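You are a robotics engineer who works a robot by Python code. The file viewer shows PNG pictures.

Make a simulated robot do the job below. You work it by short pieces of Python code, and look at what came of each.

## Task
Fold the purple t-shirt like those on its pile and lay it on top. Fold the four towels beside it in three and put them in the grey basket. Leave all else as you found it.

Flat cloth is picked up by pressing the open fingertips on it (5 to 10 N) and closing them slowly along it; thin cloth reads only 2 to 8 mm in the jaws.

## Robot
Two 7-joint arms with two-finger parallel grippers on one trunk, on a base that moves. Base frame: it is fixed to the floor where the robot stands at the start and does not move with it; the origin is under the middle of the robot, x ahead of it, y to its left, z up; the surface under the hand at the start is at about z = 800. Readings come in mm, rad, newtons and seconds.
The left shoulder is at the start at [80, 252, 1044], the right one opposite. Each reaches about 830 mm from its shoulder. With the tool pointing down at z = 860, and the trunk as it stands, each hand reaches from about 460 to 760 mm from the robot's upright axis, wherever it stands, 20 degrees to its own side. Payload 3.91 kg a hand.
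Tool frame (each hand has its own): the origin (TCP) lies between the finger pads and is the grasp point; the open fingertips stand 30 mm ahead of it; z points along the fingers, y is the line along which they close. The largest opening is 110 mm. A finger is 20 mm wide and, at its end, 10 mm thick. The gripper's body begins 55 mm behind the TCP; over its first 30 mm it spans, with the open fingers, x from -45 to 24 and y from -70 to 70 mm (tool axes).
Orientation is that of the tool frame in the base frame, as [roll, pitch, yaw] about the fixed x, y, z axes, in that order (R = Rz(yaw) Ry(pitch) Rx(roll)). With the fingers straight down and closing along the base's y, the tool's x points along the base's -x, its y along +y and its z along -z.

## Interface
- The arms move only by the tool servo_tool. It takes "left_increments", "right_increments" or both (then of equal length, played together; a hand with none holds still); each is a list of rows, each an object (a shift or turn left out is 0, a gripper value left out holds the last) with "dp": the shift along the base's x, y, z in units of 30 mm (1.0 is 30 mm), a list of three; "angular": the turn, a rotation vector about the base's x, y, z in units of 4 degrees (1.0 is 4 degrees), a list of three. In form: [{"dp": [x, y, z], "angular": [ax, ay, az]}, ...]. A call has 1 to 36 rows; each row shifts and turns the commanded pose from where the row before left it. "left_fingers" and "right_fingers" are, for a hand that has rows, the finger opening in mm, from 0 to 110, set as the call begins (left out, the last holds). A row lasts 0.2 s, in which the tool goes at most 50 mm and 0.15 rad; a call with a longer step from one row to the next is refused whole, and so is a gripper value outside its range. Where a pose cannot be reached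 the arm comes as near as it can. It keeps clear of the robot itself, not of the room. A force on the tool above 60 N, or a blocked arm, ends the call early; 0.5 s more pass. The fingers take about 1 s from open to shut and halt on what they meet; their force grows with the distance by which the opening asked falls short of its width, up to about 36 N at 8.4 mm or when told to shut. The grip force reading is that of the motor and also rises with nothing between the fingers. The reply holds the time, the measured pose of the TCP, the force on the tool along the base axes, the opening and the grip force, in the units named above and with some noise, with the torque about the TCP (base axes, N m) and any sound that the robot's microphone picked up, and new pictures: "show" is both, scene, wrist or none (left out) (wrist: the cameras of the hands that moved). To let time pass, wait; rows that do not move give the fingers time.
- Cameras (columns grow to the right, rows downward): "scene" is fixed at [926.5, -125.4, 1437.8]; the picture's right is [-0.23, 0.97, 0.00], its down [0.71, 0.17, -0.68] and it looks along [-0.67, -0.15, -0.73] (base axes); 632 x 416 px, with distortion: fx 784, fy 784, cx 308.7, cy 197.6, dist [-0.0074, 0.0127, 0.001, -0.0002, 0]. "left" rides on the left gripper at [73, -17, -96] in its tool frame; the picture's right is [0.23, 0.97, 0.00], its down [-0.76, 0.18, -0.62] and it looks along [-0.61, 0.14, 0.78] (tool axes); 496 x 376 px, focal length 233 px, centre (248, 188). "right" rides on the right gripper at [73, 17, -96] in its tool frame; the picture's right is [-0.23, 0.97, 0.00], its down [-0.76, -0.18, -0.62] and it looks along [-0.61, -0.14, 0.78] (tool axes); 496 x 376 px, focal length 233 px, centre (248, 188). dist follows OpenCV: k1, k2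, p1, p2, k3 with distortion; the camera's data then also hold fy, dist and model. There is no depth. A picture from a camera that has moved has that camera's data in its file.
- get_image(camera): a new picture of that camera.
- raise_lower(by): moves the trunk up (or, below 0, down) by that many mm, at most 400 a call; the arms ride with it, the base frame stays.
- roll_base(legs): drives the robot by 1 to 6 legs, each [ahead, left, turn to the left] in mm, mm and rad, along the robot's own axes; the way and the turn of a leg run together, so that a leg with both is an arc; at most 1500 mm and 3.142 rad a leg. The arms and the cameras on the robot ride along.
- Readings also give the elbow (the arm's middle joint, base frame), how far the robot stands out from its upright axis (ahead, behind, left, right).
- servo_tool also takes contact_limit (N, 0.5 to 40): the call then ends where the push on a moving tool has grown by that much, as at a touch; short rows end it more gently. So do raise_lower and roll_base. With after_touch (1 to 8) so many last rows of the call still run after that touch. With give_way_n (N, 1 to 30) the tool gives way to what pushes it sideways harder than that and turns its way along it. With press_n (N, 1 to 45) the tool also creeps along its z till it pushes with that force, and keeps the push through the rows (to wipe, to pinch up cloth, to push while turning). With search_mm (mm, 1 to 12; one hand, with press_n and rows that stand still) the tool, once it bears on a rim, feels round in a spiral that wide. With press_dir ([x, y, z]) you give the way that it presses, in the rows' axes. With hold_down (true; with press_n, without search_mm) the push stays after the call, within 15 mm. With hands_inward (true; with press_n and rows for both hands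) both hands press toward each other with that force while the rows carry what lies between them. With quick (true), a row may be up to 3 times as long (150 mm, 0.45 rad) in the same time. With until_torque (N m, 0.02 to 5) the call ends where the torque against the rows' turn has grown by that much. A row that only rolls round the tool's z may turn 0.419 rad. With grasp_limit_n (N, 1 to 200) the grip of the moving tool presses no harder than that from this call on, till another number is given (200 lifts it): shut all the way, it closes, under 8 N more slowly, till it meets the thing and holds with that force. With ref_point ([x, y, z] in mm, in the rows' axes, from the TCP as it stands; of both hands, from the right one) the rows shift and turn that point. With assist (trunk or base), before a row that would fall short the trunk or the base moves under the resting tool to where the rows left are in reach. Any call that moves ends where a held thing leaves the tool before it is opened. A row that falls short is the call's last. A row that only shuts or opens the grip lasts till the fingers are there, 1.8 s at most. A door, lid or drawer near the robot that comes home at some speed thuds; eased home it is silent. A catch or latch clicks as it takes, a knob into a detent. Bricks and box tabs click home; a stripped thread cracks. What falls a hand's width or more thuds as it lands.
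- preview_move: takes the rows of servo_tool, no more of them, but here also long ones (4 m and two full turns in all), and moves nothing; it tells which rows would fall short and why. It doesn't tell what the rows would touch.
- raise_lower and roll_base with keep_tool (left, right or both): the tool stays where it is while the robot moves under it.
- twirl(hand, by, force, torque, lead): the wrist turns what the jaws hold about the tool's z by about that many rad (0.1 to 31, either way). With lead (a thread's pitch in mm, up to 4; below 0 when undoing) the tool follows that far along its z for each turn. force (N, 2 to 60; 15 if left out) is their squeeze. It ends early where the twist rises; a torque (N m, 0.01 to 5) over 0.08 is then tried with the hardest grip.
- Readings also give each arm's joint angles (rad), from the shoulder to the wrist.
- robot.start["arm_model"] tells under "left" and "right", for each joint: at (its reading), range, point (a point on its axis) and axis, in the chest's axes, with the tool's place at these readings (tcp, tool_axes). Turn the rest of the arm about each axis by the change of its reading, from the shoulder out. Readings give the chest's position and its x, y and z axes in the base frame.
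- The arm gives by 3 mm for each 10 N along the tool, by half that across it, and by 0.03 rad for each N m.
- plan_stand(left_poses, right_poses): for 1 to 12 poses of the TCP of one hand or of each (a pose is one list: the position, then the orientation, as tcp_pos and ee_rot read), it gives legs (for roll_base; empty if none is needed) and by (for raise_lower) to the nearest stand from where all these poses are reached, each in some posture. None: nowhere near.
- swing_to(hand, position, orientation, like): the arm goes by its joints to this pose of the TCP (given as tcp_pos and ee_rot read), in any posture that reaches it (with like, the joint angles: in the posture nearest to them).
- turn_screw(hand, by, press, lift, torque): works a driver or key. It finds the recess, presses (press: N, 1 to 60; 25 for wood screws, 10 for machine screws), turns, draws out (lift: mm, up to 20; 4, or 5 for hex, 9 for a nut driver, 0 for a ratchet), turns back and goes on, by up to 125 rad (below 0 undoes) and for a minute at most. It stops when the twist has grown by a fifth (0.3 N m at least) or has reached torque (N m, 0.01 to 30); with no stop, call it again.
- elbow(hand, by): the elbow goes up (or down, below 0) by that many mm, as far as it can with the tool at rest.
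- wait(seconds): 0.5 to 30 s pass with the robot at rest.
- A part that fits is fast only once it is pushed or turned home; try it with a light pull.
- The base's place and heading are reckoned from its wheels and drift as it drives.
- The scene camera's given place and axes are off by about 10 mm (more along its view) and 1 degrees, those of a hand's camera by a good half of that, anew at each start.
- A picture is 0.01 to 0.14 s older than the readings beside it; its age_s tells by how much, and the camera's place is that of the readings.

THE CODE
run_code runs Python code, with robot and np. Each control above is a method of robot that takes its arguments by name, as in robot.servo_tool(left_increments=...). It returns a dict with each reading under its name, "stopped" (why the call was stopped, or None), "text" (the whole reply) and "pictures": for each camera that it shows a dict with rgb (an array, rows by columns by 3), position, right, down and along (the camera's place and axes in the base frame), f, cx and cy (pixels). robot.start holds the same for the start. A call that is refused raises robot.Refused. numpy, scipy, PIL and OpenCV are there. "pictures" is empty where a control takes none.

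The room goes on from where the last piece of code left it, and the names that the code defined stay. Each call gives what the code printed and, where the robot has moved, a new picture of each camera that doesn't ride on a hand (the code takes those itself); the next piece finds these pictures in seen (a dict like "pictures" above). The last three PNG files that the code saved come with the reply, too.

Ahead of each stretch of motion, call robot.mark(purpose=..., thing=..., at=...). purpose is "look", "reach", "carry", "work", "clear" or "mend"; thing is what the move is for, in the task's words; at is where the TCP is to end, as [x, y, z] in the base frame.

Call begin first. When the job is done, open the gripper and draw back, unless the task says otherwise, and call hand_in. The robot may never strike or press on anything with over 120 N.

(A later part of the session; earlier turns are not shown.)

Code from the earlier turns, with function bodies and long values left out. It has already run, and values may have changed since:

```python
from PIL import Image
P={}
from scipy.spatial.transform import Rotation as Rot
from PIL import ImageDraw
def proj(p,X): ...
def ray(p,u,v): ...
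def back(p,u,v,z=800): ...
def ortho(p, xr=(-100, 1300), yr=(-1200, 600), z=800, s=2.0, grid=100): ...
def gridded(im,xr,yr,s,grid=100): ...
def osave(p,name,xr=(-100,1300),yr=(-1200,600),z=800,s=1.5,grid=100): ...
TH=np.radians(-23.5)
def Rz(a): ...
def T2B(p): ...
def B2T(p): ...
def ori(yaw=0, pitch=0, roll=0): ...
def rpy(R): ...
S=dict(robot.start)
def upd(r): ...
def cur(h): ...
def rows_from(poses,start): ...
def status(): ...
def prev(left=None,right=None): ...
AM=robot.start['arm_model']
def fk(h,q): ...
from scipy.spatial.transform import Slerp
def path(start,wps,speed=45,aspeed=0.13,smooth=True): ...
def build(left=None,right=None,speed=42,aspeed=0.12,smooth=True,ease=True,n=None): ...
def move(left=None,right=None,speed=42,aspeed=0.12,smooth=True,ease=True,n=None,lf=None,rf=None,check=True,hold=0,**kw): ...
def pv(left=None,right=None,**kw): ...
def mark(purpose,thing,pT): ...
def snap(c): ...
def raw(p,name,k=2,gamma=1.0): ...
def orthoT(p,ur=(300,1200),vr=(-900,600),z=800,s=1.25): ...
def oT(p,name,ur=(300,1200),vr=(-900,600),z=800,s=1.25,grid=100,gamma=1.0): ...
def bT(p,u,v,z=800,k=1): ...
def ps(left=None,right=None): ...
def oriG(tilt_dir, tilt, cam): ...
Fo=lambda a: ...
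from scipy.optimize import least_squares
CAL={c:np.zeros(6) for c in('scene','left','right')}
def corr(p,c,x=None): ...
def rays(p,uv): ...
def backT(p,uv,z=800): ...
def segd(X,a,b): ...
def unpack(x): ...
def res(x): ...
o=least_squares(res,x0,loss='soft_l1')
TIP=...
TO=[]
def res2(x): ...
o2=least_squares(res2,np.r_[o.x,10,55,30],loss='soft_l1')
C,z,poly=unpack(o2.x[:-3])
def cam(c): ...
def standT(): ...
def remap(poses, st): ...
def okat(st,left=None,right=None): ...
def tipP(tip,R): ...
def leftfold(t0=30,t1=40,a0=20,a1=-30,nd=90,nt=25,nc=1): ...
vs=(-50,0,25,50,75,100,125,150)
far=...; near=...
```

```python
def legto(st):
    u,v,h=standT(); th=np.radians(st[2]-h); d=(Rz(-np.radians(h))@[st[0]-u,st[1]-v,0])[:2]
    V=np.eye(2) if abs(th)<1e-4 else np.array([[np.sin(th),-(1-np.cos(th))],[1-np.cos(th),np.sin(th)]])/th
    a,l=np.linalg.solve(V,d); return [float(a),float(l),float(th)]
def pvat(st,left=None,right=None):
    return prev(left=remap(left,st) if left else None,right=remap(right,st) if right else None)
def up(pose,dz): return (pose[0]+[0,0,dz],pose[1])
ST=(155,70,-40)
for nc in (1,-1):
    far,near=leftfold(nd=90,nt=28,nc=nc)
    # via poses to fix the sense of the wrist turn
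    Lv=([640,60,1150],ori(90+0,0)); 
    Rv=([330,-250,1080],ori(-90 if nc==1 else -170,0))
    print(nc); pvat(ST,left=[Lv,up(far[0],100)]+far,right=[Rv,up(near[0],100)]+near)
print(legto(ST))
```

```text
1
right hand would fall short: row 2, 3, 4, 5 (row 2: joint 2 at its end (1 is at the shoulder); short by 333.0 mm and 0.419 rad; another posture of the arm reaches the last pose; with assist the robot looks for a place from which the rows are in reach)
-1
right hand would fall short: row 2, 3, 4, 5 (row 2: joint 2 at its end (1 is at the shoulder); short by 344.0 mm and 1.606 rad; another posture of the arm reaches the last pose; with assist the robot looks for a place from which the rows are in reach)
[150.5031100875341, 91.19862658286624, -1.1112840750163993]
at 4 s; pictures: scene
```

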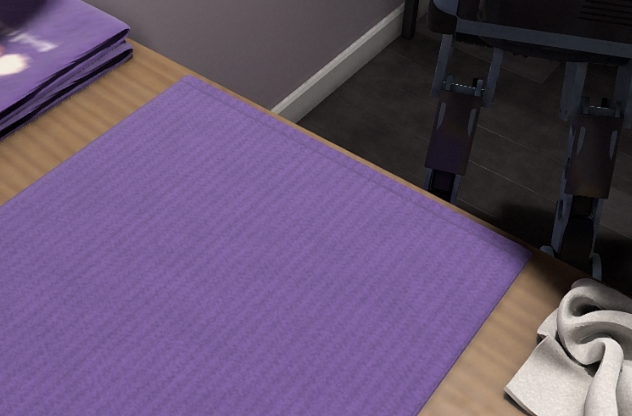

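```python
def rotm(a,t):
    K=np.array([[0,-a[2],a[1]],[a[2],0,-a[0]],[-a[1],a[0],0]]); return np.eye(3)+np.sin(t)*K+(1-np.cos(t))*K@K
MD={h:dict(ax=np.array(AM[h]['axis'])/np.linalg.norm(AM[h]['axis'],axis=1)[:,None],pt=np.array(AM[h]['point']),at=np.array(AM[h]['at']),rg=np.array(AM[h]['range']),tcp=np.array(AM[h]['tcp']),ta=Rot.from_matrix(np.array(AM[h]['tool_axes']).T).as_matrix()) for h in AM}
def fk(h,q):
    m=MD[h]; R=np.eye(3); t=np.zeros(3); pts=np.zeros((7,3)); axs=np.zeros((7,3))
    for i in range(7):
        a=R@m['ax'][i]; p=R@m['pt'][i]+t; pts[i]=p; axs[i]=a
        Ri=rotm(a,q[i]-m['at'][i]); R=Ri@R; t=Ri@(t-p)+p
    return R@m['tcp']+t,R@m['ta'],pts,axs
def chestT(st=None):
    C=Rz(-TH)@Rot.from_matrix(np.array(S['chest axes']).T).as_matrix(); c=B2T(S['chest position'])
    if st is not None:
        u,v,h=standT(); Rr=Rz(np.radians(st[2]-h)); c=Rr@(c-[u,v,0])+[st[0],st[1],0]; C=Rr@C
    return c,C
def ik(h,pose,q0,st=None,it=60,pull=0.0):
    c,C=chestT(st); p=C.T@(np.asarray(pose[0],float)-c); Rt=C.T@Rz(-TH)@pose[1]
    rg=MD[h]['rg']; q=np.clip(np.array(q0,float),rg[:,0],rg[:,1])
    for k in range(it):
        t,R,pts,axs=fk(h,q); e=np.r_[(p-t)/300,Rot.from_matrix(Rt@R.T).as_rotvec()]
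        if np.linalg.norm(e)<1e-3 and (pull==0 or k>25): break
        J=np.vstack([np.cross(axs,t-pts).T/300,axs.T]); W=np.ones(7)
        for _ in range(2):
            Jw=J*W; Ji=Jw.T@np.linalg.inv(Jw@Jw.T+1e-3*np.eye(6)); dq=W*(Ji@e)
            bad=((q<=rg[:,0]+1e-6)&(dq<0))|((q>=rg[:,1]-1e-6)&(dq>0))
            if not bad.any(): break
            W[bad]=0
        if pull and k<22:
            g=-((q-rg.mean(1))/(0.5*(rg[:,1]-rg[:,0])))**5*pull; dq+=(np.eye(7)-np.linalg.pinv(J)@J)@g
        q=np.clip(q+dq*min(1,0.4/np.abs(dq).max()),rg[:,0],rg[:,1])
    t,R,pts,axs=fk(h,q); e=np.r_[(p-t)/300,Rot.from_matrix(Rt@R.T).as_rotvec()]
    return q,np.linalg.norm(e),pts@C.T+c,pts
rng=np.random.default_rng(0)
def postures(h,pose,st=None,n=40):
    out=[]; rg=MD[h]['rg']
    for i in range(n):
        q,e,pT,pc=ik(h,pose,rng.uniform(rg[:,0],rg[:,1]),st)
        if e<3e-3 and all(np.abs(q-o[0]).max()>0.35 for o in out): out.append((q,pT,pc))
    out.sort(key=lambda o:-o[1][3,2])
    for q,pT,pc in out: print(q.round(2),'margin',np.minimum(q-rg[:,0],rg[:,1]-q).min().round(2),'elbowT',pT[3].round(0),'elbowC',pc[3].round(0),'wristC',pc[5].round(0))
    return out
for nc in (1,-1):
    far,near=leftfold(nd=90,nt=28,nc=nc); print('near',nc); o_=postures('right',near[0],ST,60)
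print('far'); o_=postures('left',far[0],ST); print('far end'); o_=postures('left',far[2],ST)
```

```text
near 1
[ 2.23 -0.4  -2.13  1.98 -1.75  0.44  0.16] margin 0.0 elbowT [ 359. -236. 1185.] elbowC [265. -99. 168.] wristC [212.  94. -67.]
[ 2.23 -0.4  -2.12  1.98  1.39 -0.44 -2.98] margin 0.0 elbowT [ 359. -236. 1185.] elbowC [265. -99. 168.] wristC [212.  94. -67.]
[ 1.91 -0.24 -1.97  1.98 -1.85  0.79  0.02] margin 0.16 elbowT [ 344. -284. 1093.] elbowC [ 322. -145.   94.] wristC [212.  94. -67.]
[ 1.45 -0.12 -1.7   1.98 -2.04  1.27 -0.19] margin 0.28 elbowT [ 287. -287.  959.] elbowC [ 344. -184.  -44.] wristC [212.  94. -67.]
[ 1.06 -0.11 -1.46  1.98  0.89 -1.61  2.73] margin 0.27 elbowT [ 223. -235.  875.] elbowC [ 308. -185. -156.] wristC [212.  94. -67.]
[ 0.84 -0.15 -1.33  1.98 -2.41  1.78 -0.58] margin 0.22 elbowT [ 184. -187.  844.] elbowC [ 267. -173. -211.] wristC [212.  94. -67.]
[ 0.46 -0.29 -1.12  1.98  0.36 -2.01  2.18] margin 0.0 elbowT [124. -82. 831.] elbowC [ 171. -132. -273.] wristC [212.  94. -67.]
near -1
[ 2.23 -0.4  -2.12  1.98  1.39 -0.44  0.16] margin 0.0 elbowT [ 359. -236. 1185.] elbowC [265. -99. 168.] wristC [212.  94. -67.]
[ 2.17 -0.37 -2.1   1.98 -1.76  0.5  -3.  ] margin 0.0 elbowT [ 358. -246. 1171.] elbowC [ 276. -107.  158.] wristC [212.  94. -67.]
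[ 1.83 -0.21 -1.93  1.98  1.26 -0.88 -0.01] margin 0.19 elbowT [ 336. -290. 1068.] elbowC [ 332. -155.   71.] wristC [212.  94. -67.]
[ 1.5  -0.12 -1.73  1.98 -2.01  1.22  2.97] margin 0.03 elbowT [ 294. -290.  972.] elbowC [ 345. -182.  -29.] wristC [212.  94. -67.]
[ 1.16 -0.1  -1.52  1.98  0.95 -1.53 -0.35] margin 0.3 elbowT [ 240. -252.  893.] elbowC [ 321. -188. -129.] wristC [212.  94. -67.]
[ 1.08 -0.11 -1.48  1.98 -2.24  1.59  2.74] margin 0.26 elbowT [ 226. -239.  879.] elbowC [ 311. -186. -151.] wristC [212.  94. -67.]
[ 0.8  -0.16 -1.3   1.98  0.69 -1.82 -0.62] margin 0.19 elbowT [ 177. -175.  840.] elbowC [ 257. -170. -221.] wristC [212.  94. -67.]
[ 0.62 -0.22 -1.2   1.98 -2.61  1.93  2.36] margin 0.08 elbowT [ 148. -128.  830.] elbowC [ 214. -152. -253.] wristC [212.  94. -67.]
far
[-0.4   2.47 -0.26  1.96  0.8  -0.5  -0.52] margin 0.1 elbowT [ 661.  248. 1286.] elbowC [147. 466. 223.] wristC [364. 470.   4.]
[-0.36  2.33 -0.18  1.96 -2.27  0.62  2.42] margin 0.24 elbowT [ 660.  290. 1274.] elbowC [127. 498. 199.] wristC [364. 470.   4.]
[ 2.5   0.18  2.57  1.96  2.81  0.31 -2.09] margin 0.0 elbowT [ 639.   84. 1267.] elbowC [235. 327. 245.] wristC [364. 470.   4.]
[ 2.49  0.17  2.56  1.96 -0.35 -0.31  1.08] margin 0.01 elbowT [ 638.   81. 1266.] elbowC [236. 324. 244.] wristC [364. 470.   4.]
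[-0.37  1.85  0.2   1.96  0.87 -1.02 -1.17] margin 0.56 elbowT [ 636.  406. 1185.] elbowC [ 82. 571.  79.] wristC [364. 470.   4.]
[ 2.5   1.43 -2.57  1.96  0.84 -1.14 -1.29] margin 0.0 elbowT [ 623.  428. 1148.] elbowC [ 77. 579.  35.] wristC [364. 470.   4.]
[ 2.5   1.43 -2.56  1.96 -2.31  1.14  1.86] margin 0.0 elbowT [ 623.  428. 1148.] elbowC [ 77. 579.  35.] wristC [364. 470.   4.]
[-1.15  1.66  1.14  1.96  0.81 -1.2  -1.35] margin 0.0 elbowT [ 616.  437. 1128.] elbowC [ 77. 581.  11.] wristC [364. 470.   4.]
[ 1.4   1.49 -1.38  1.96 -2.35  1.24  1.76] margin 0.51 elbowT [ 611.  441. 1114.] elbowC [ 77. 581.  -4.] wristC [364. 470.   4.]
[ 1.1   1.48 -1.06  1.96  0.78 -1.26 -1.41] margin 0.56 elbowT [ 608.  443. 1106.] elbowC [ 77. 581. -12.] wristC [364. 470.   4.]
[ 0.99  1.47 -0.94  1.96 -2.36  1.27  1.72] margin 0.5 elbowT [ 607.  444. 1103.] elbowC [ 77. 581. -16.] wristC [364. 470.   4.]
[ 0.34  1.13 -0.02  1.96  0.59 -1.52 -1.73] margin 0.49 elbowT [564. 442. 997.] elbowC [  96.  552. -125.] wristC [364. 470.   4.]
[ 0.38  0.82  0.18  1.96 -2.76  1.67  1.12] margin 0.1 elbowT [530. 402. 918.] elbowC [ 131.  499. -196.] wristC [364. 470.   4.]
[ 1.19 -0.28  1.15  1.96 -0.68 -1.42  2.85] margin 0.12 elbowT [491.  24. 906.] elbowC [ 328.  186. -111.] wristC [364. 470.   4.]
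[0.76 0.05 0.69 1.96 2.82 1.7  0.21] margin 0.05 elbowT [476. 169. 833.] elbowC [ 266.  286. -224.] wristC [364. 470.   4.]
far end
[ 2.3   0.44 -2.57  1.54  0.84 -0.63 -1.26] margin 0.0 elbowT [ 675.  123. 1202.] elbowC [265. 380. 187.] wristC [516. 245.  68.]
[-0.97  2.57  0.83  1.54 -2.33  0.76  1.69] margin 0.0 elbowT [ 688.  158. 1165.] elbowC [271. 415. 149.] wristC [516. 245.  68.]
[-0.97  2.57  0.83  1.54  0.82 -0.76 -1.46] margin 0.0 elbowT [ 688.  158. 1165.] elbowC [271. 415. 149.] wristC [516. 245.  68.]
[ 1.84  0.71 -1.77  1.54  0.7  -0.99 -1.76] margin 0.8 elbowT [ 689.  200. 1085.] elbowC [283. 448.  66.] wristC [516. 245.  68.]
[ 1.26  0.59 -0.88  1.54  0.41 -1.26 -2.24] margin 0.75 elbowT [638. 206. 956.] elbowC [301. 419. -69.] wristC [516. 245.  68.]
[ 1.2   0.54 -0.76  1.54 -2.79  1.29  0.83] margin 0.08 elbowT [625. 200. 939.] elbowC [303. 406. -87.] wristC [516. 245.  68.]
[ 1.04 -0.35  0.4   1.54 -0.4  -1.27  2.93] margin 0.05 elbowT [444.  15. 893.] elbowC [ 307.  147. -136.] wristC [516. 245.  68.]
[ 1.03 -0.33  0.36  1.54  2.76  1.28 -0.18] margin 0.08 elbowT [448.  21. 889.] elbowC [ 307.  155. -141.] wristC [516. 245.  68.]
at 4 s; pictures: none, as the robot has not moved
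```

```python
def pvpath(st,left=None,right=None,n=36,quiet=False):
    kw={}
    for h,w in(('left',left),('right',right)):
        if not w: continue
        w=remap(w,st) if st else w
        Ps,Rs,d=path(cur(h),w,45,0.13); m=np.ones(len(d),int)
        while m.sum()<n: m[np.argmax(d/m)]+=1
        poses=[]
        for i in range(len(d)):
            sl=Slerp([0,1],Rot.from_matrix([Rs[i],Rs[i+1]]))
            for k in range(1,m[i]+1): poses.append((Ps[i]+(Ps[i+1]-Ps[i])*k/m[i],sl(k/m[i]).as_matrix()))
        kw[h+'_increments']=rows_from(poses,cur(h))
        if not quiet: print(h,'wp rows',np.cumsum(m))
    t=robot.preview_move(**kw)['text']; 
    if not quiet: print(t)
    return t
for ST in [(155,70,-40),(145,105,-35),(145,130,-38)]:
  for nc,via in ((1,([300,-300,1050],ori(-80,0))),(-1,([300,-300,1050],ori(-150,0))),(-1,None)):
    far,near=leftfold(nd=90,nt=25,nc=nc,t0=20,t1=35)
    print(ST,nc); 
    print(pvpath(ST,left=[([640,60,1150],ori(90+0,0)),up(far[0],100)]+far,right=([via] if via else [])+[up(near[0],100)]+near,quiet=True))
```

```text
(155, 70, -40) 1
right hand would fall short: row 19, 20, 21, 22, 23, 24, 25, 26, 27, 28, 29, 30, 31, 32, 33, 34, 35, 36 (row 19: joint 2 at its end (1 is at the shoulder); short by 20.0 mm and 0.017 rad; another posture of the arm reaches the last pose; with assist the robot looks for a place from which the rows are in reach)
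(155, 70, -40) -1
right hand would fall short: row 17, 18, 19, 20, 21, 22, 23, 24, 25, 26, 27, 28, 29, 30, 31, 32, 33, 34, 35, 36 (row 17: joint 2 at its end (1 is at the shoulder); short by 28.0 mm and 0.122 rad; another posture of the arm reaches the last pose; with assist the robot looks for a place from which the rows are in reach)
(155, 70, -40) -1
right hand would fall short: row 12, 13, 14, 15, 16, 17, 18, 19, 20, 21, 22, 23, 24, 25, 26, 27, 28, 29, 30, 31, 32, 33, 34, 35, 36 (row 12: joint 4 at its end (1 is at the shoulder); short by 32.0 mm and 0.105 rad; another posture of the arm reaches the last pose; with assist the robot looks for a place from which the rows are in reach)
(145, 105, -35) 1
right hand would fall short: row 20, 21, 22, 23, 24, 25, 26, 27, 28, 29, 30, 31, 32, 33, 34, 35, 36 (row 20: joint 2 at its end (1 is at the shoulder); short by 6.0 mm and 0.0 rad; another posture of the arm reaches the last pose; with assist the robot looks for a place from which the rows are in reach)
(145, 105, -35) -1
right hand would fall short: row 19, 20, 21, 22, 23, 24, 25, 26, 27, 28, 29, 30, 31, 32, 33, 34, 35, 36 (row 19: joint 2 at its end (1 is at the shoulder); short by 13.0 mm and 0.052 rad; another posture of the arm reaches the last pose; with assist the robot looks for a place from which the rows are in reach)
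(145, 105, -35) -1
right hand would fall short: row 12, 13, 14, 15, 16, 17, 18, 19, 20, 21, 22, 23, 24, 25, 26, 27, 28, 29, 30, 31, 32, 33, 34, 35, 36 (row 12: joint 4 at its end (1 is at the shoulder); short by 9.0 mm and 0.017 rad; another posture of the arm reaches the last pose; with assist the robot looks for a place from which the rows are in reach)
(145, 130, -38) 1
right hand would fall short: row 21, 22, 23, 24, 25, 26, 27, 28, 29, 30, 31, 32, 33, 34, 35, 36 (row 21: joint 2 at its end (1 is at the shoulder); short by 31.0 mm and 0.035 rad; another posture of the arm reaches the last pose; with assist the robot looks for a place from which the rows are in reach)
(145, 130, -38) -1
right hand would fall short: row 19, 20, 21, 22, 23, 24, 25, 26, 27, 28, 29, 30, 31, 32, 33, 34, 35, 36 (row 19: joint 2 at its end (1 is at the shoulder); short by 7.0 mm and 0.017 rad; another posture of the arm reaches the last pose; with assist the robot looks for a place from which the rows are in reach)
(145, 130, -38) -1
right hand would fall short: row 13, 14, 15, 16, 17, 18, 19, 20, 21, 22, 23, 24, 25, 26, 27, 28, 29, 30, 31, 32, 33, 34, 35, 36 (row 13: joint 4 at its end (1 is at the shoulder); short by 30.0 mm and 0.105 rad; another posture of the arm reaches the last pose; with assist the robot looks for a place from which the rows are in reach)
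at 4 s; pictures: scene
```

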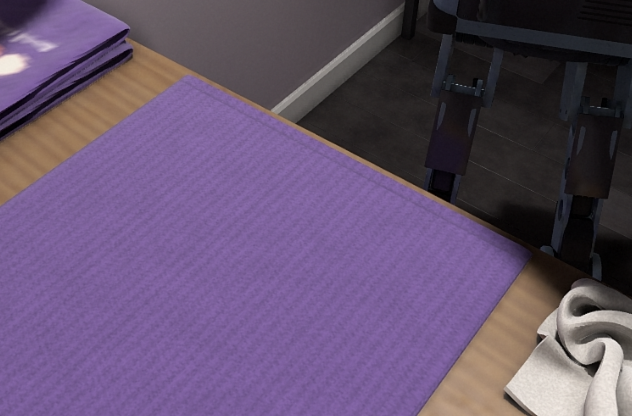

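```python
ST=(145,115,-37)
mark('reach','t-shirt, left sleeve and hem corner',[600,-200,1293])
r=upd(robot.roll_base(legs=[legto(ST)])); print(r['text'][:300]); status(); print(standT())
for c in('left','right','scene'): snap(c)
oT(cam('left'),'oL.png',vr=(-900,400),s=1.1)
far,near=leftfold(nd=90,nt=20,nc=1,t0=20,t1=35)
o_=postures('right',up(near[0],70))
```

```text
time_s: 7.0
left_tcp_pos: [481.8, -417.5, 1294.8]
left_ee_rot: [-3.138, 0.054, 1.677]
left_contact_force: [0.2, 0.1, 0.0]
left_wrist_torque: [-0.02, 0.03, 0.01]
left_width: 110.0
left_grasp_force: 0.1
left_joint angles: [2.625, -0.016, -1.506, 0.661, -1.23, 2.009, -2.77]
left_elbow: [527.0, -143.0, 
t 7.0 stopped None base [173.5, 45.8, -1.064] trunk [-406.0, 109.0] out [600.0, 290.0, 310.0, 670.0]
left T [ 608.3 -190.8 1294.8] F [0.1 0.2 0. ] w 110.0 g 0.1 q [2.625, -0.016, -1.506, 0.661, -1.23, 2.009, -2.77] elb [ 540.   79. 1331.]
right T [ -14.9 -530.9 1299.4] F [ 0.1  0.  -0.1] w 110.0 g 0.0 q [0.881, 2.253, -0.122, 1.379, -0.984, 2.009, -2.983] elb [-164. -303. 1344.]
(np.float64(140.84721554904274), np.float64(111.18431486536889), np.float64(-37.4627094019196))
[ 2.71 -0.4  -2.08  2.09  2.05 -0.3   2.94] margin 0.0 elbowT [ 322. -152. 1319.] elbowC [156. -99. 264.] wristC [193.  79.  15.]
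[ 1.86 -0.11 -1.68  2.09 -1.76  1.23 -0.01] margin 0.29 elbowT [ 337. -270. 1084.] elbowC [ 335. -185.   90.] wristC [193.  79.  15.]
[ 1.31 -0.14 -1.38  2.09  1.09 -1.78  2.95] margin 0.06 elbowT [ 283. -221.  933.] elbowC [ 336. -178.  -78.] wristC [193.  79.  15.]
[ 1.18 -0.17 -1.31  2.09 -2.14  1.9  -0.27] margin 0.11 elbowT [ 265. -196.  905.] elbowC [ 322. -169. -116.] wristC [193.  79.  15.]
at 7 s; pictures: scene, oL.png
```

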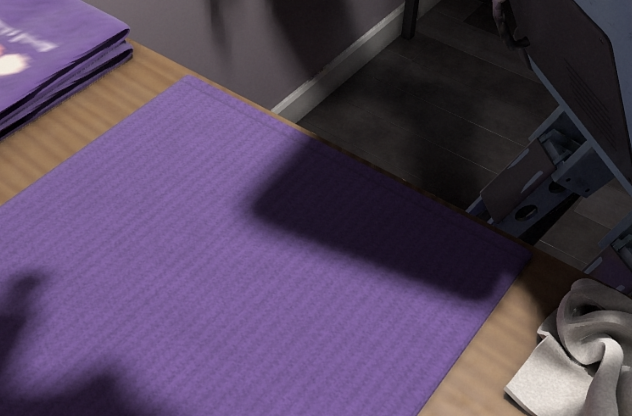

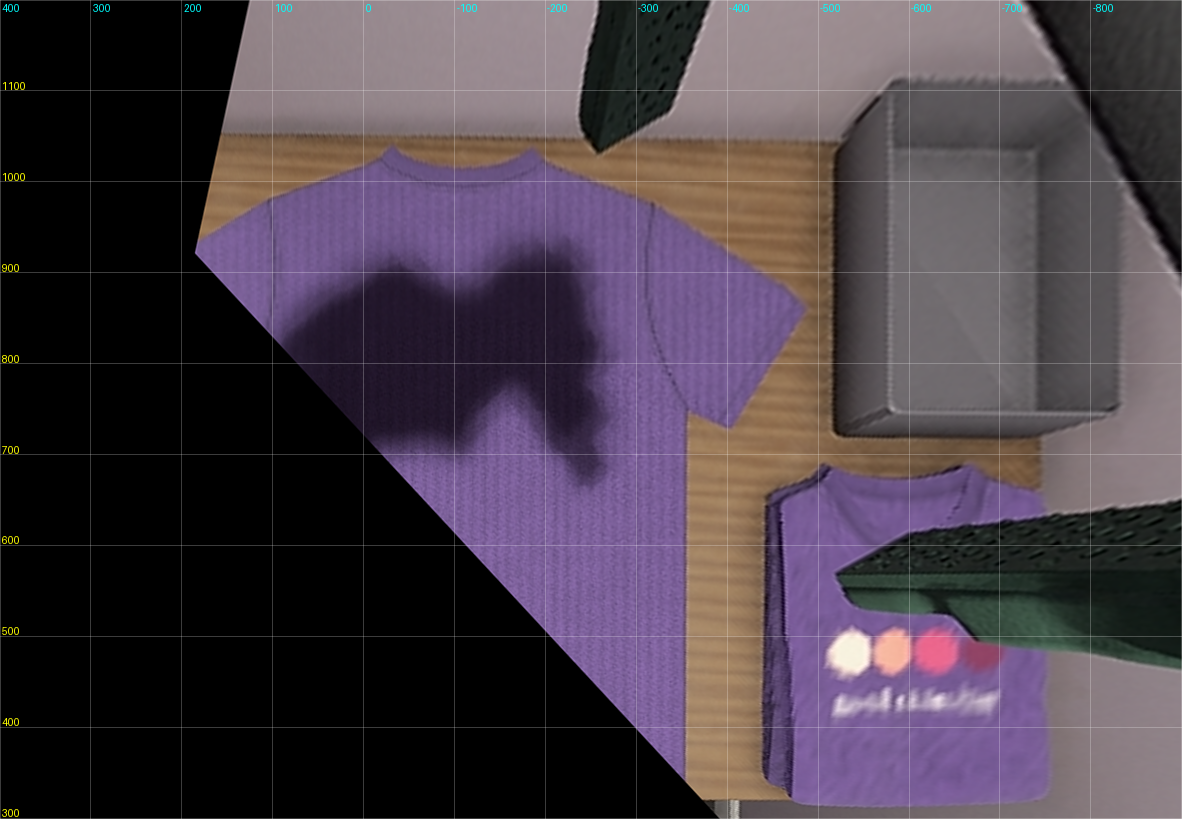

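```python
FoS=oriG(20,20,1); NoS=oriG(90,20,1)
Fp=tipP([858,225,803],FoS); Np=tipP([372,116,803],NoS)
Lw=[([700,80,1130],ori(85,0)),up(Fp,70)]
t=pv(left=Lw)
if 'short' not in t:
    mark('reach','t-shirt, left sleeve',Fp[0])
    move(left=Lw,lf=38)
    mark('reach','t-shirt, left hem corner',Np[0])
    q,e,pT,pc=ik('right',up(Np,70),[1.75,-0.1,-1.6,2.09,-1.8,1.3,-0.05]); print(q.round(2),e,pT[3])
    upd(robot.swing_to(hand='right',position=T2B(up(Np,70)[0]).tolist(),orientation=rpy(NoS),like=q.tolist()))
    status()
    for c in('left','right','scene'): snap(c)
    raw(P['left'],'left.png'); 
    def marks(name,pts,ur,vr,s):
        I=Image.open(name); D=ImageDraw.Draw(I)
        for p in pts:
            x=(vr[1]-p[1])/s; y=(ur[1]-p[0])/s; D.ellipse([x-3,y-3,x+3,y+3],outline='red')
        I.save(name)
    oT(cam('left'),'oL.png',ur=(680,1000),vr=(50,370),s=0.4,grid=50,z=803,gamma=0.7); oT(cam('right'),'oR.png',ur=(280,520),vr=(-50,250),s=0.4,grid=50,z=803,gamma=0.6)
```

```text
40 every row is in reach
[ 1.76 -0.12 -1.63  2.07 -1.8   1.33 -0.04] 2.6802993316727777e-06 [ 332.07451535 -264.35244118 1054.86180302]
t 21.6 stopped None base [173.6, 45.8, -1.064] trunk [-406.0, 109.0] out [540.0, 290.0, 630.0, 310.0]
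left T [848.7 221.6 901.4] F [ 0.2 -0.  -0.2] w 37.9 g 0.0 q [2.32, 1.283, -2.112, 1.759, -1.901, 1.274, 1.543] elb [ 626.  450. 1162.]
right T [372.2 105.3 901.1] F [ 0.2  0.1 -0.1] w 110.0 g 0.0 q [1.756, -0.119, -1.623, 2.066, -1.801, 1.333, -0.044] elb [ 332. -265. 1053.]
at 22 s; pictures: scene, left.png, oL.png, oR.png
```

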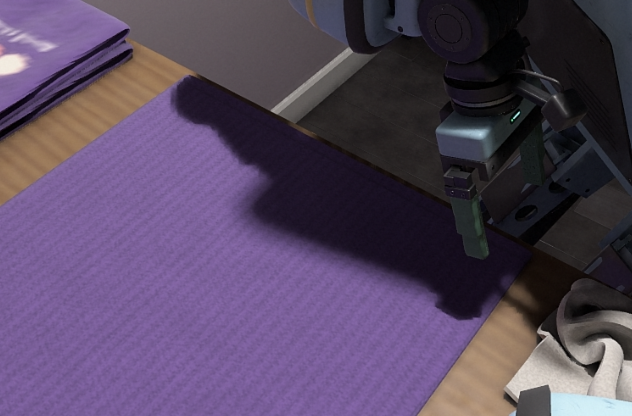

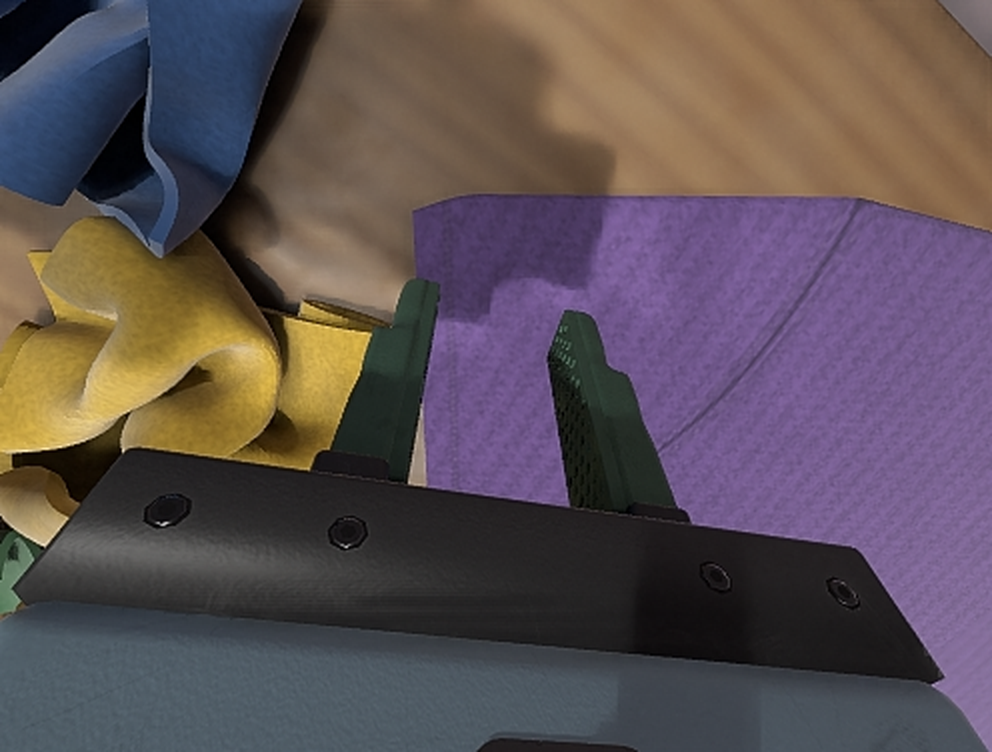

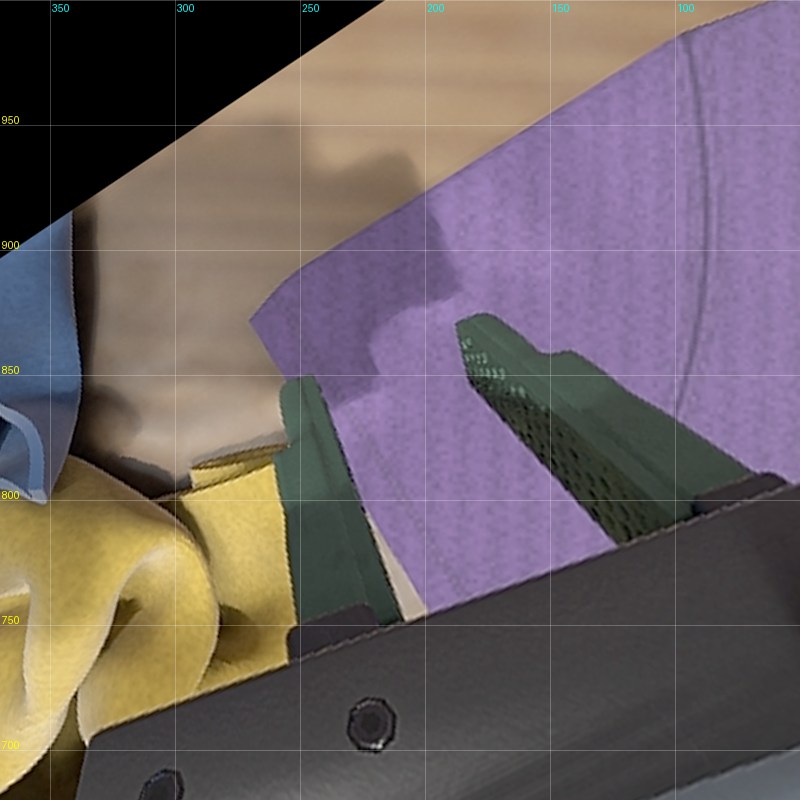

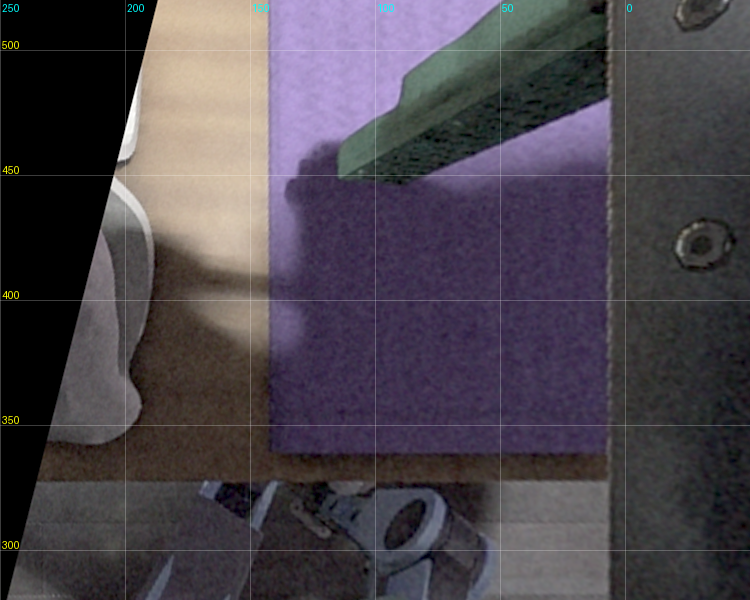

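```python
Z0=[{'dp':[0,0,0]}]
def tipz(h):
    p,R=cur(h); return B2T(p+R[:,2]*30)
def press(hands,n=5,N=7,f=None,**kw):
    a={h+'_increments':Z0*n for h in hands}
    if f is not None: a.update({h+'_fingers':f for h in hands})
    r=upd(robot.servo_tool(**a,press_n=N,press_dir=[0,0,-1],**kw))
    print('press',r['stopped'],[(h,tipz(h).round(1),B2T(S[h+'_contact_force']).round(1),S[h+'_width'],S[h+'_grasp_force']) for h in hands]); return r
Fp=tipP([864,228,813],FoS); Np=tipP([372,127,813],NoS)
mark('reach','t-shirt, left sleeve and hem corner',Fp[0])
move(left=[Fp],right=[Np],rf=38,speed=20)
print(tipz('left'),tipz('right'),S['left_width'],S['right_width'])
r=press(('left','right'),n=6); print(r['text'])
```

```text
[864.48248352 228.55307153 812.69833689] [371.89331162 127.35765258 812.89833689] 37.9 37.9
press None [('left', array([864.2, 228.4, 807.3]), array([-0. ,  1.5,  7. ]), 37.8, 0.0), ('right', array([371.8, 127.5, 806.7]), array([ 0.2, -0.5,  8.1]), 37.9, 0.3)]
time_s: 24.6
left_tcp_pos: [873.3, -134.6, 835.5]
left_ee_rot: [-3.142, -0.351, -0.055]
left_contact_force: [0.6, 1.4, 7.0]
left_mean force: [0.37, 0.68, 4.5]
left_wrist_torque: [-0.03, -0.02, 0.0]
left_width: 37.8
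left_grasp_force: 0.0
left_joint angles: [2.157, 1.227, -2.129, 1.67, -1.958, 1.114, 1.604]
left_elbow: [756.1, 143.2, 1144.0]
right_tcp_pos: [387.7, -40.7, 834.9]
right_ee_rot: [3.14, -0.349, 1.161]
right_contact_force: [0.0, -0.5, 8.1]
right_mean force: [0.21, -0.15, 3.99]
right_wrist_torque: [-0.01, 0.05, 0.03]
right_width: 37.9
right_grasp_force: 0.3
right_joint angles: [1.653, -0.134, -1.766, 1.984, -1.944, 1.246, -0.072]
right_elbow: [195.9, -361.0, 1017.0]
left joints allow a turn about the tool's z of: [4.538, -1.396]
right joints allow a turn about the tool's z of: [3.665, -2.967]
trunk travel left (down, up): [-406.0, 109.0]
robot x, y, heading: [173.6, 45.8, -1.064]
stands out: [550.0, 290.0, 630.0, 310.0]
chest position: [194.2, 5.0, 1151.4]
chest axes: [[0.441, -0.7813, -0.4417], [0.871, 0.4913, 0.0005], [0.2166, -0.3849, 0.8972]]
at 25 s; pictures: scene
```

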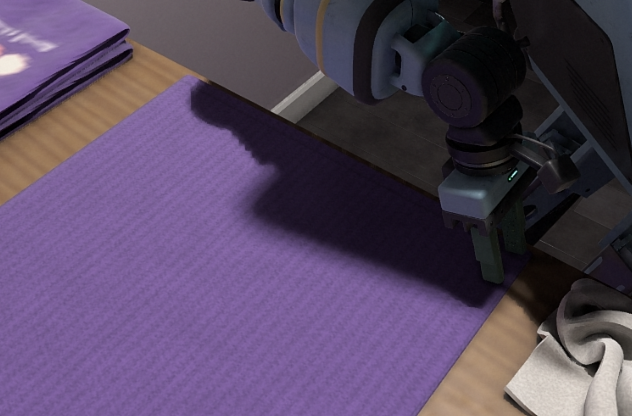

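```python
r=press(('left','right'),n=7,f=0,grasp_limit_n=30)
for c in('left','right'): snap(c); raw(P[c],c+'.png',gamma=0.7)
```

```text
press None [('left', array([864. , 227.6, 807.4]), array([-0.5, -0.6,  7.7]), 3.1, 36.4), ('right', array([372.3, 127.3, 806.9]), array([ 0.4, -0.2,  7.1]), 3.8, 33.0)]
at 27 s; pictures: scene, left.png, right.png
```

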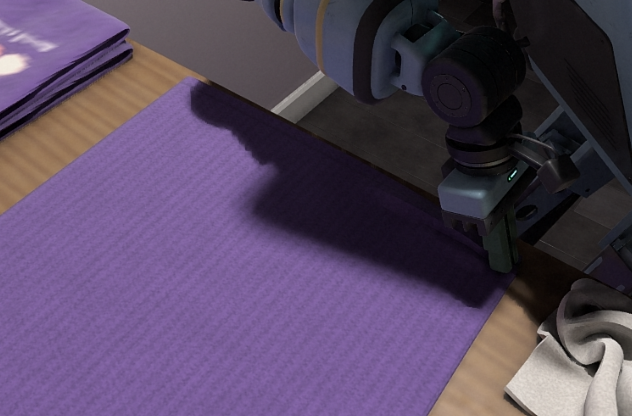

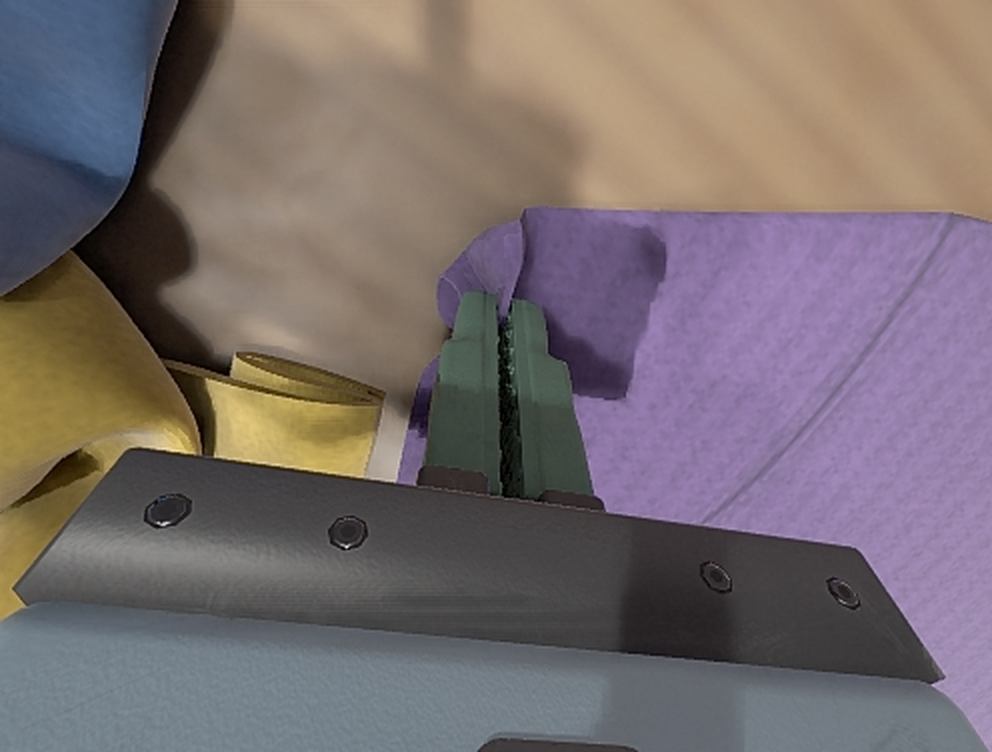

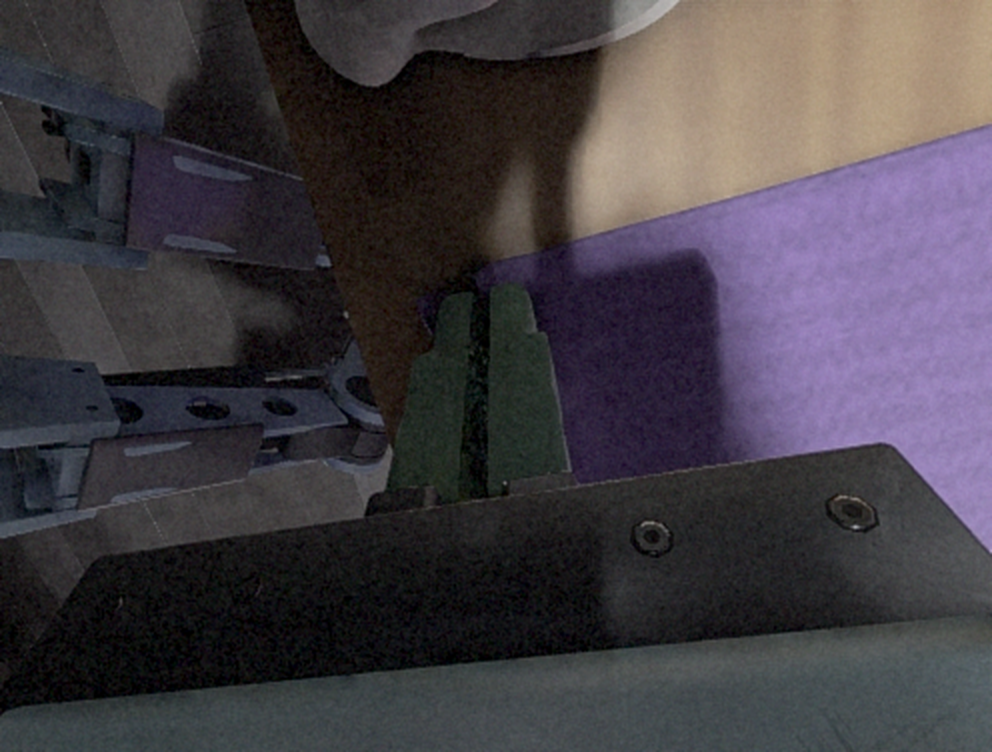

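```python
def scene(name='oS.png',ur=(280,820),vr=(-600,330),z=803,s=0.8,gamma=0.65):
    snap('scene'); oT(cam('scene'),name,ur=ur,vr=vr,z=z,s=s,grid=50,gamma=gamma)
scene()
oT(cam('left'),'oL.png',ur=(750,1100),vr=(-200,370),s=0.6,grid=50,z=803,gamma=0.7)
```

```text
at 27 s; pictures: oS.png, oL.png
```

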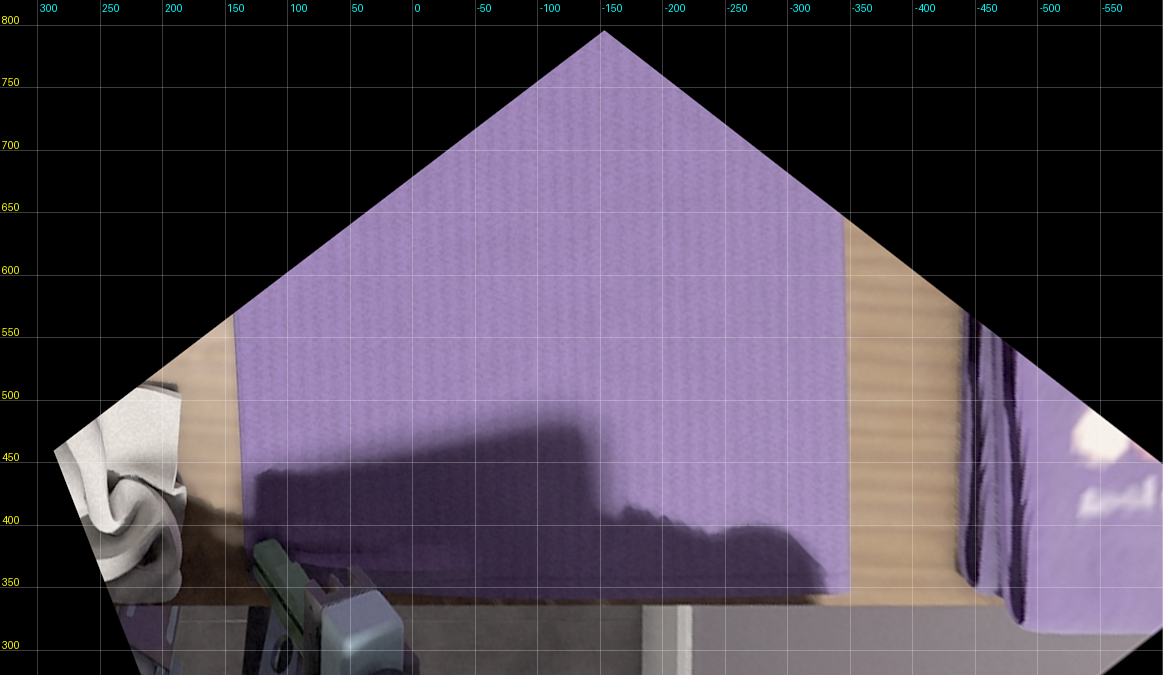

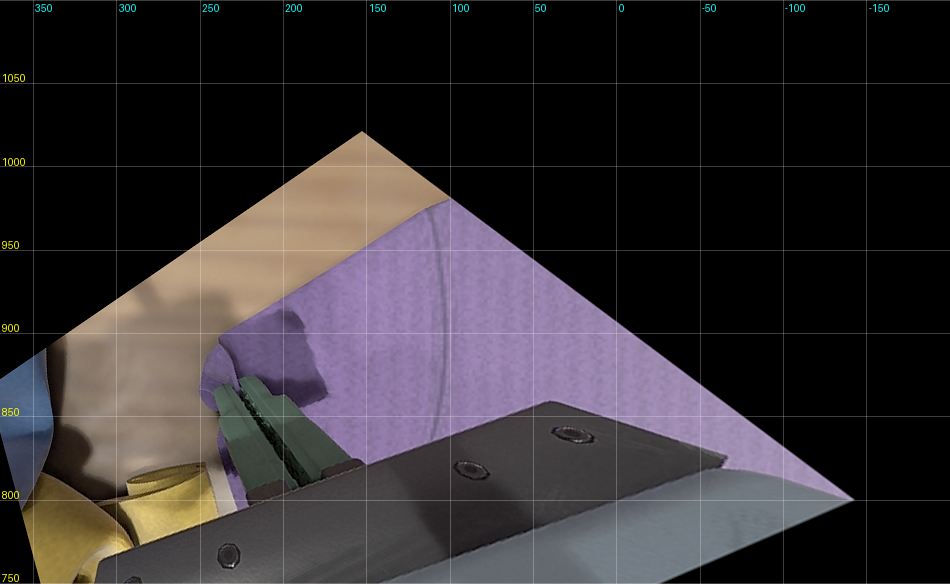

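```python
def arc(p0,p1,h,R0_,R1_,n=8,z0=None):
    p0=np.asarray(p0,float);p1=np.asarray(p1,float); sl=Slerp([0,1],Rot.from_matrix([R0_,R1_])); out=[]
    for k in range(1,n+1):
        t=np.pi*k/n; s=(1-np.cos(t))/2
        p=p0+(p1-p0)*s; p[2]+=h*np.sin(t)
        out.append(tipP(p,sl(k/n).as_matrix()))
    return out
Lw=arc(tipz('left'),[876,-124,822],135,FoS,oriG(-22,25,1))
Rw=arc(tipz('right'),[378,-52,821],66,NoS,oriG(90,42,1))
t=pv(Lw,Rw,speed=28)
if 'short' not in t:
    mark('work','t-shirt, left side fold',Lw[-1][0])
    move(Lw,Rw,speed=28); status()
    scene(); snap('left'); snap('right'); raw(P['left'],'left.png',gamma=0.7); raw(P['right'],'right.png',gamma=0.7)
```

```text
19 every row is in reach
t 31.7 stopped None base [173.6, 45.8, -1.064] trunk [-406.0, 109.0] out [750.0, 290.0, 440.0, 470.0]
left T [ 864.4 -118.8  846.4] F [-0.1 -0.   0.6] w 2.9 g 36.5 q [1.986, 0.426, -1.944, 1.019, -1.791, 0.956, 1.021] elb [ 661.  173. 1119.]
right T [377.6 -71.7 841.2] F [0.4 0.3 1.9] w 3.6 g 33.0 q [1.522, 0.571, -1.536, 2.065, -1.52, 1.044, -0.876] elb [ 153. -410. 1000.]
at 32 s; pictures: scene, oS.png, left.png, right.png
```

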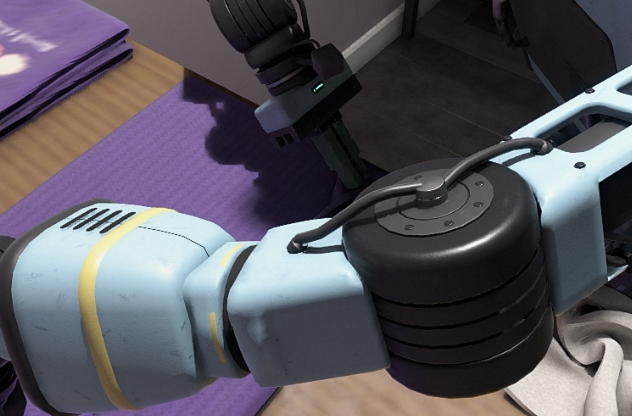

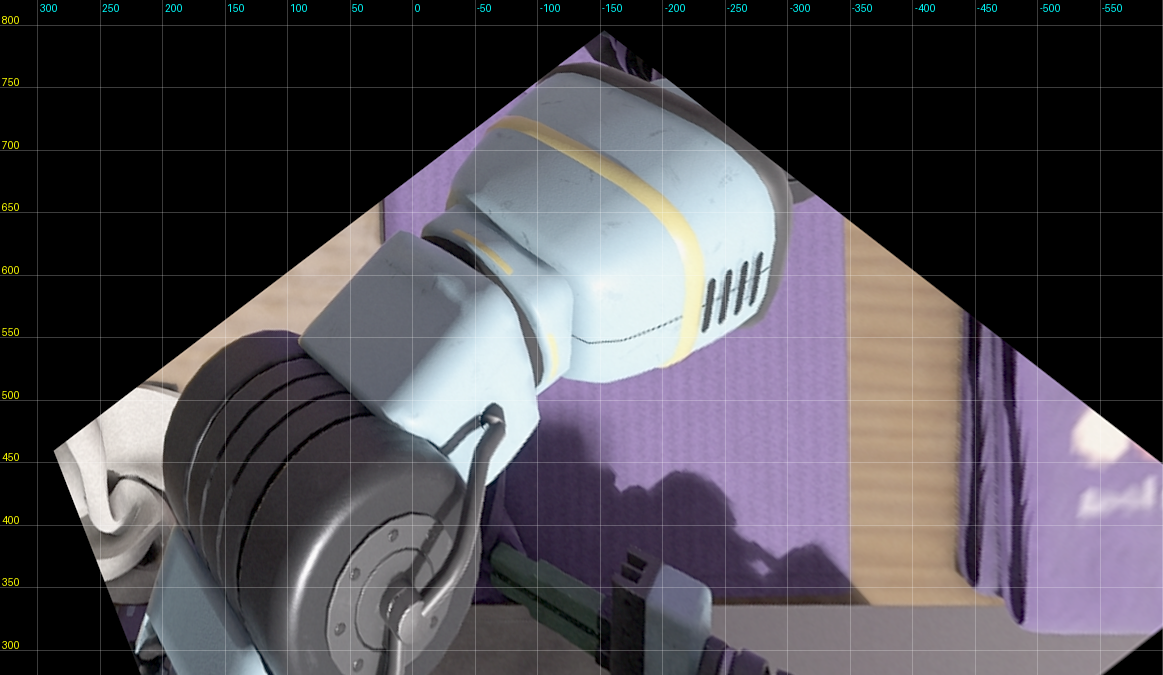

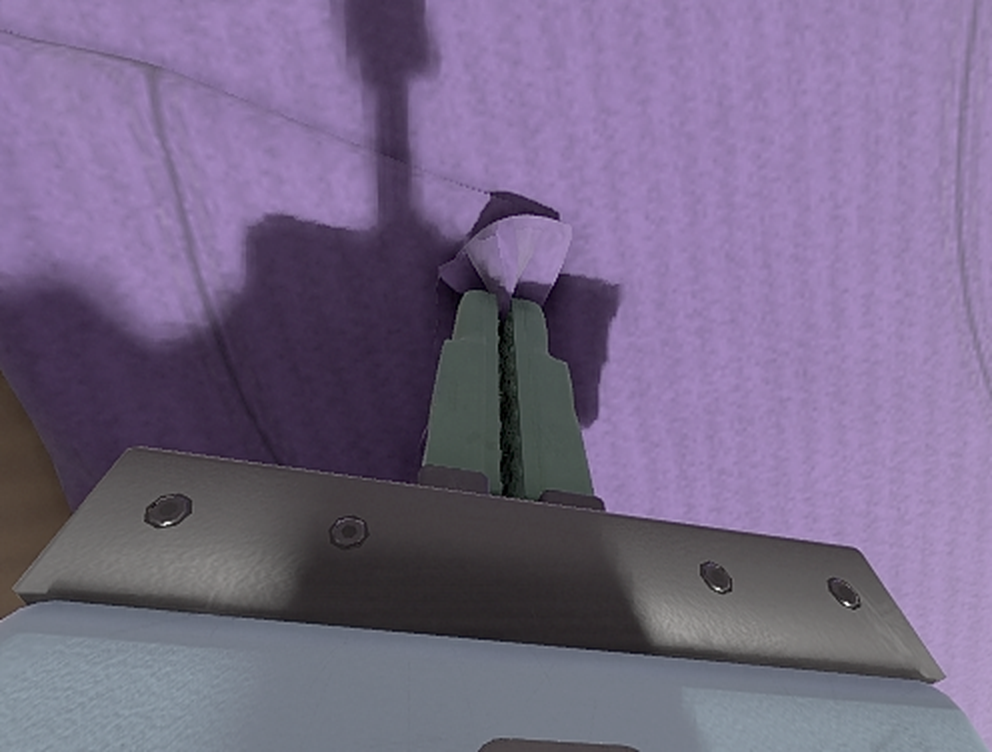

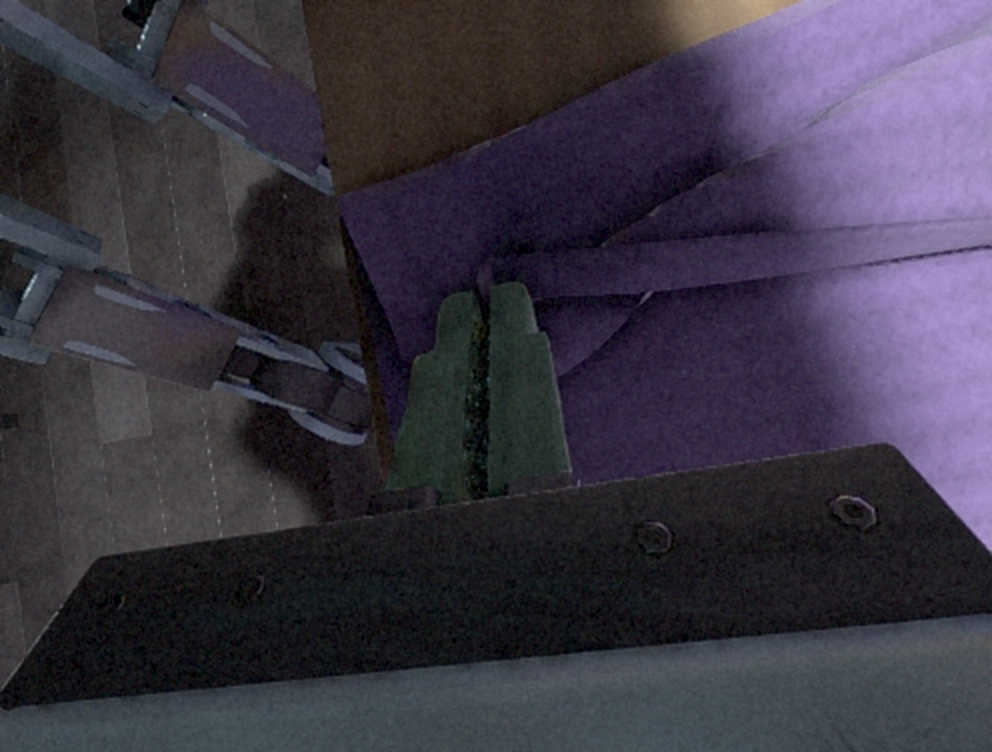

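```python
status()
snap('left'); snap('right')
oT(cam('left'),'oL.png',ur=(650,1080),vr=(-400,200),s=0.6,grid=50,z=808,gamma=0.7)
oT(cam('right'),'oR.png',ur=(280,800),vr=(-250,200),s=0.55,grid=50,z=810,gamma=0.55)
```

```text
t 31.7 stopped None base [173.6, 45.8, -1.064] trunk [-406.0, 109.0] out [750.0, 290.0, 440.0, 470.0]
left T [ 864.4 -118.8  846.4] F [-0.1 -0.   0.6] w 2.9 g 36.5 q [1.986, 0.426, -1.944, 1.019, -1.791, 0.956, 1.021] elb [ 661.  173. 1119.]
right T [377.6 -71.7 841.2] F [0.4 0.3 1.9] w 3.6 g 33.0 q [1.522, 0.571, -1.536, 2.065, -1.52, 1.044, -0.876] elb [ 153. -410. 1000.]
at 32 s; pictures: oL.png, oR.png
```

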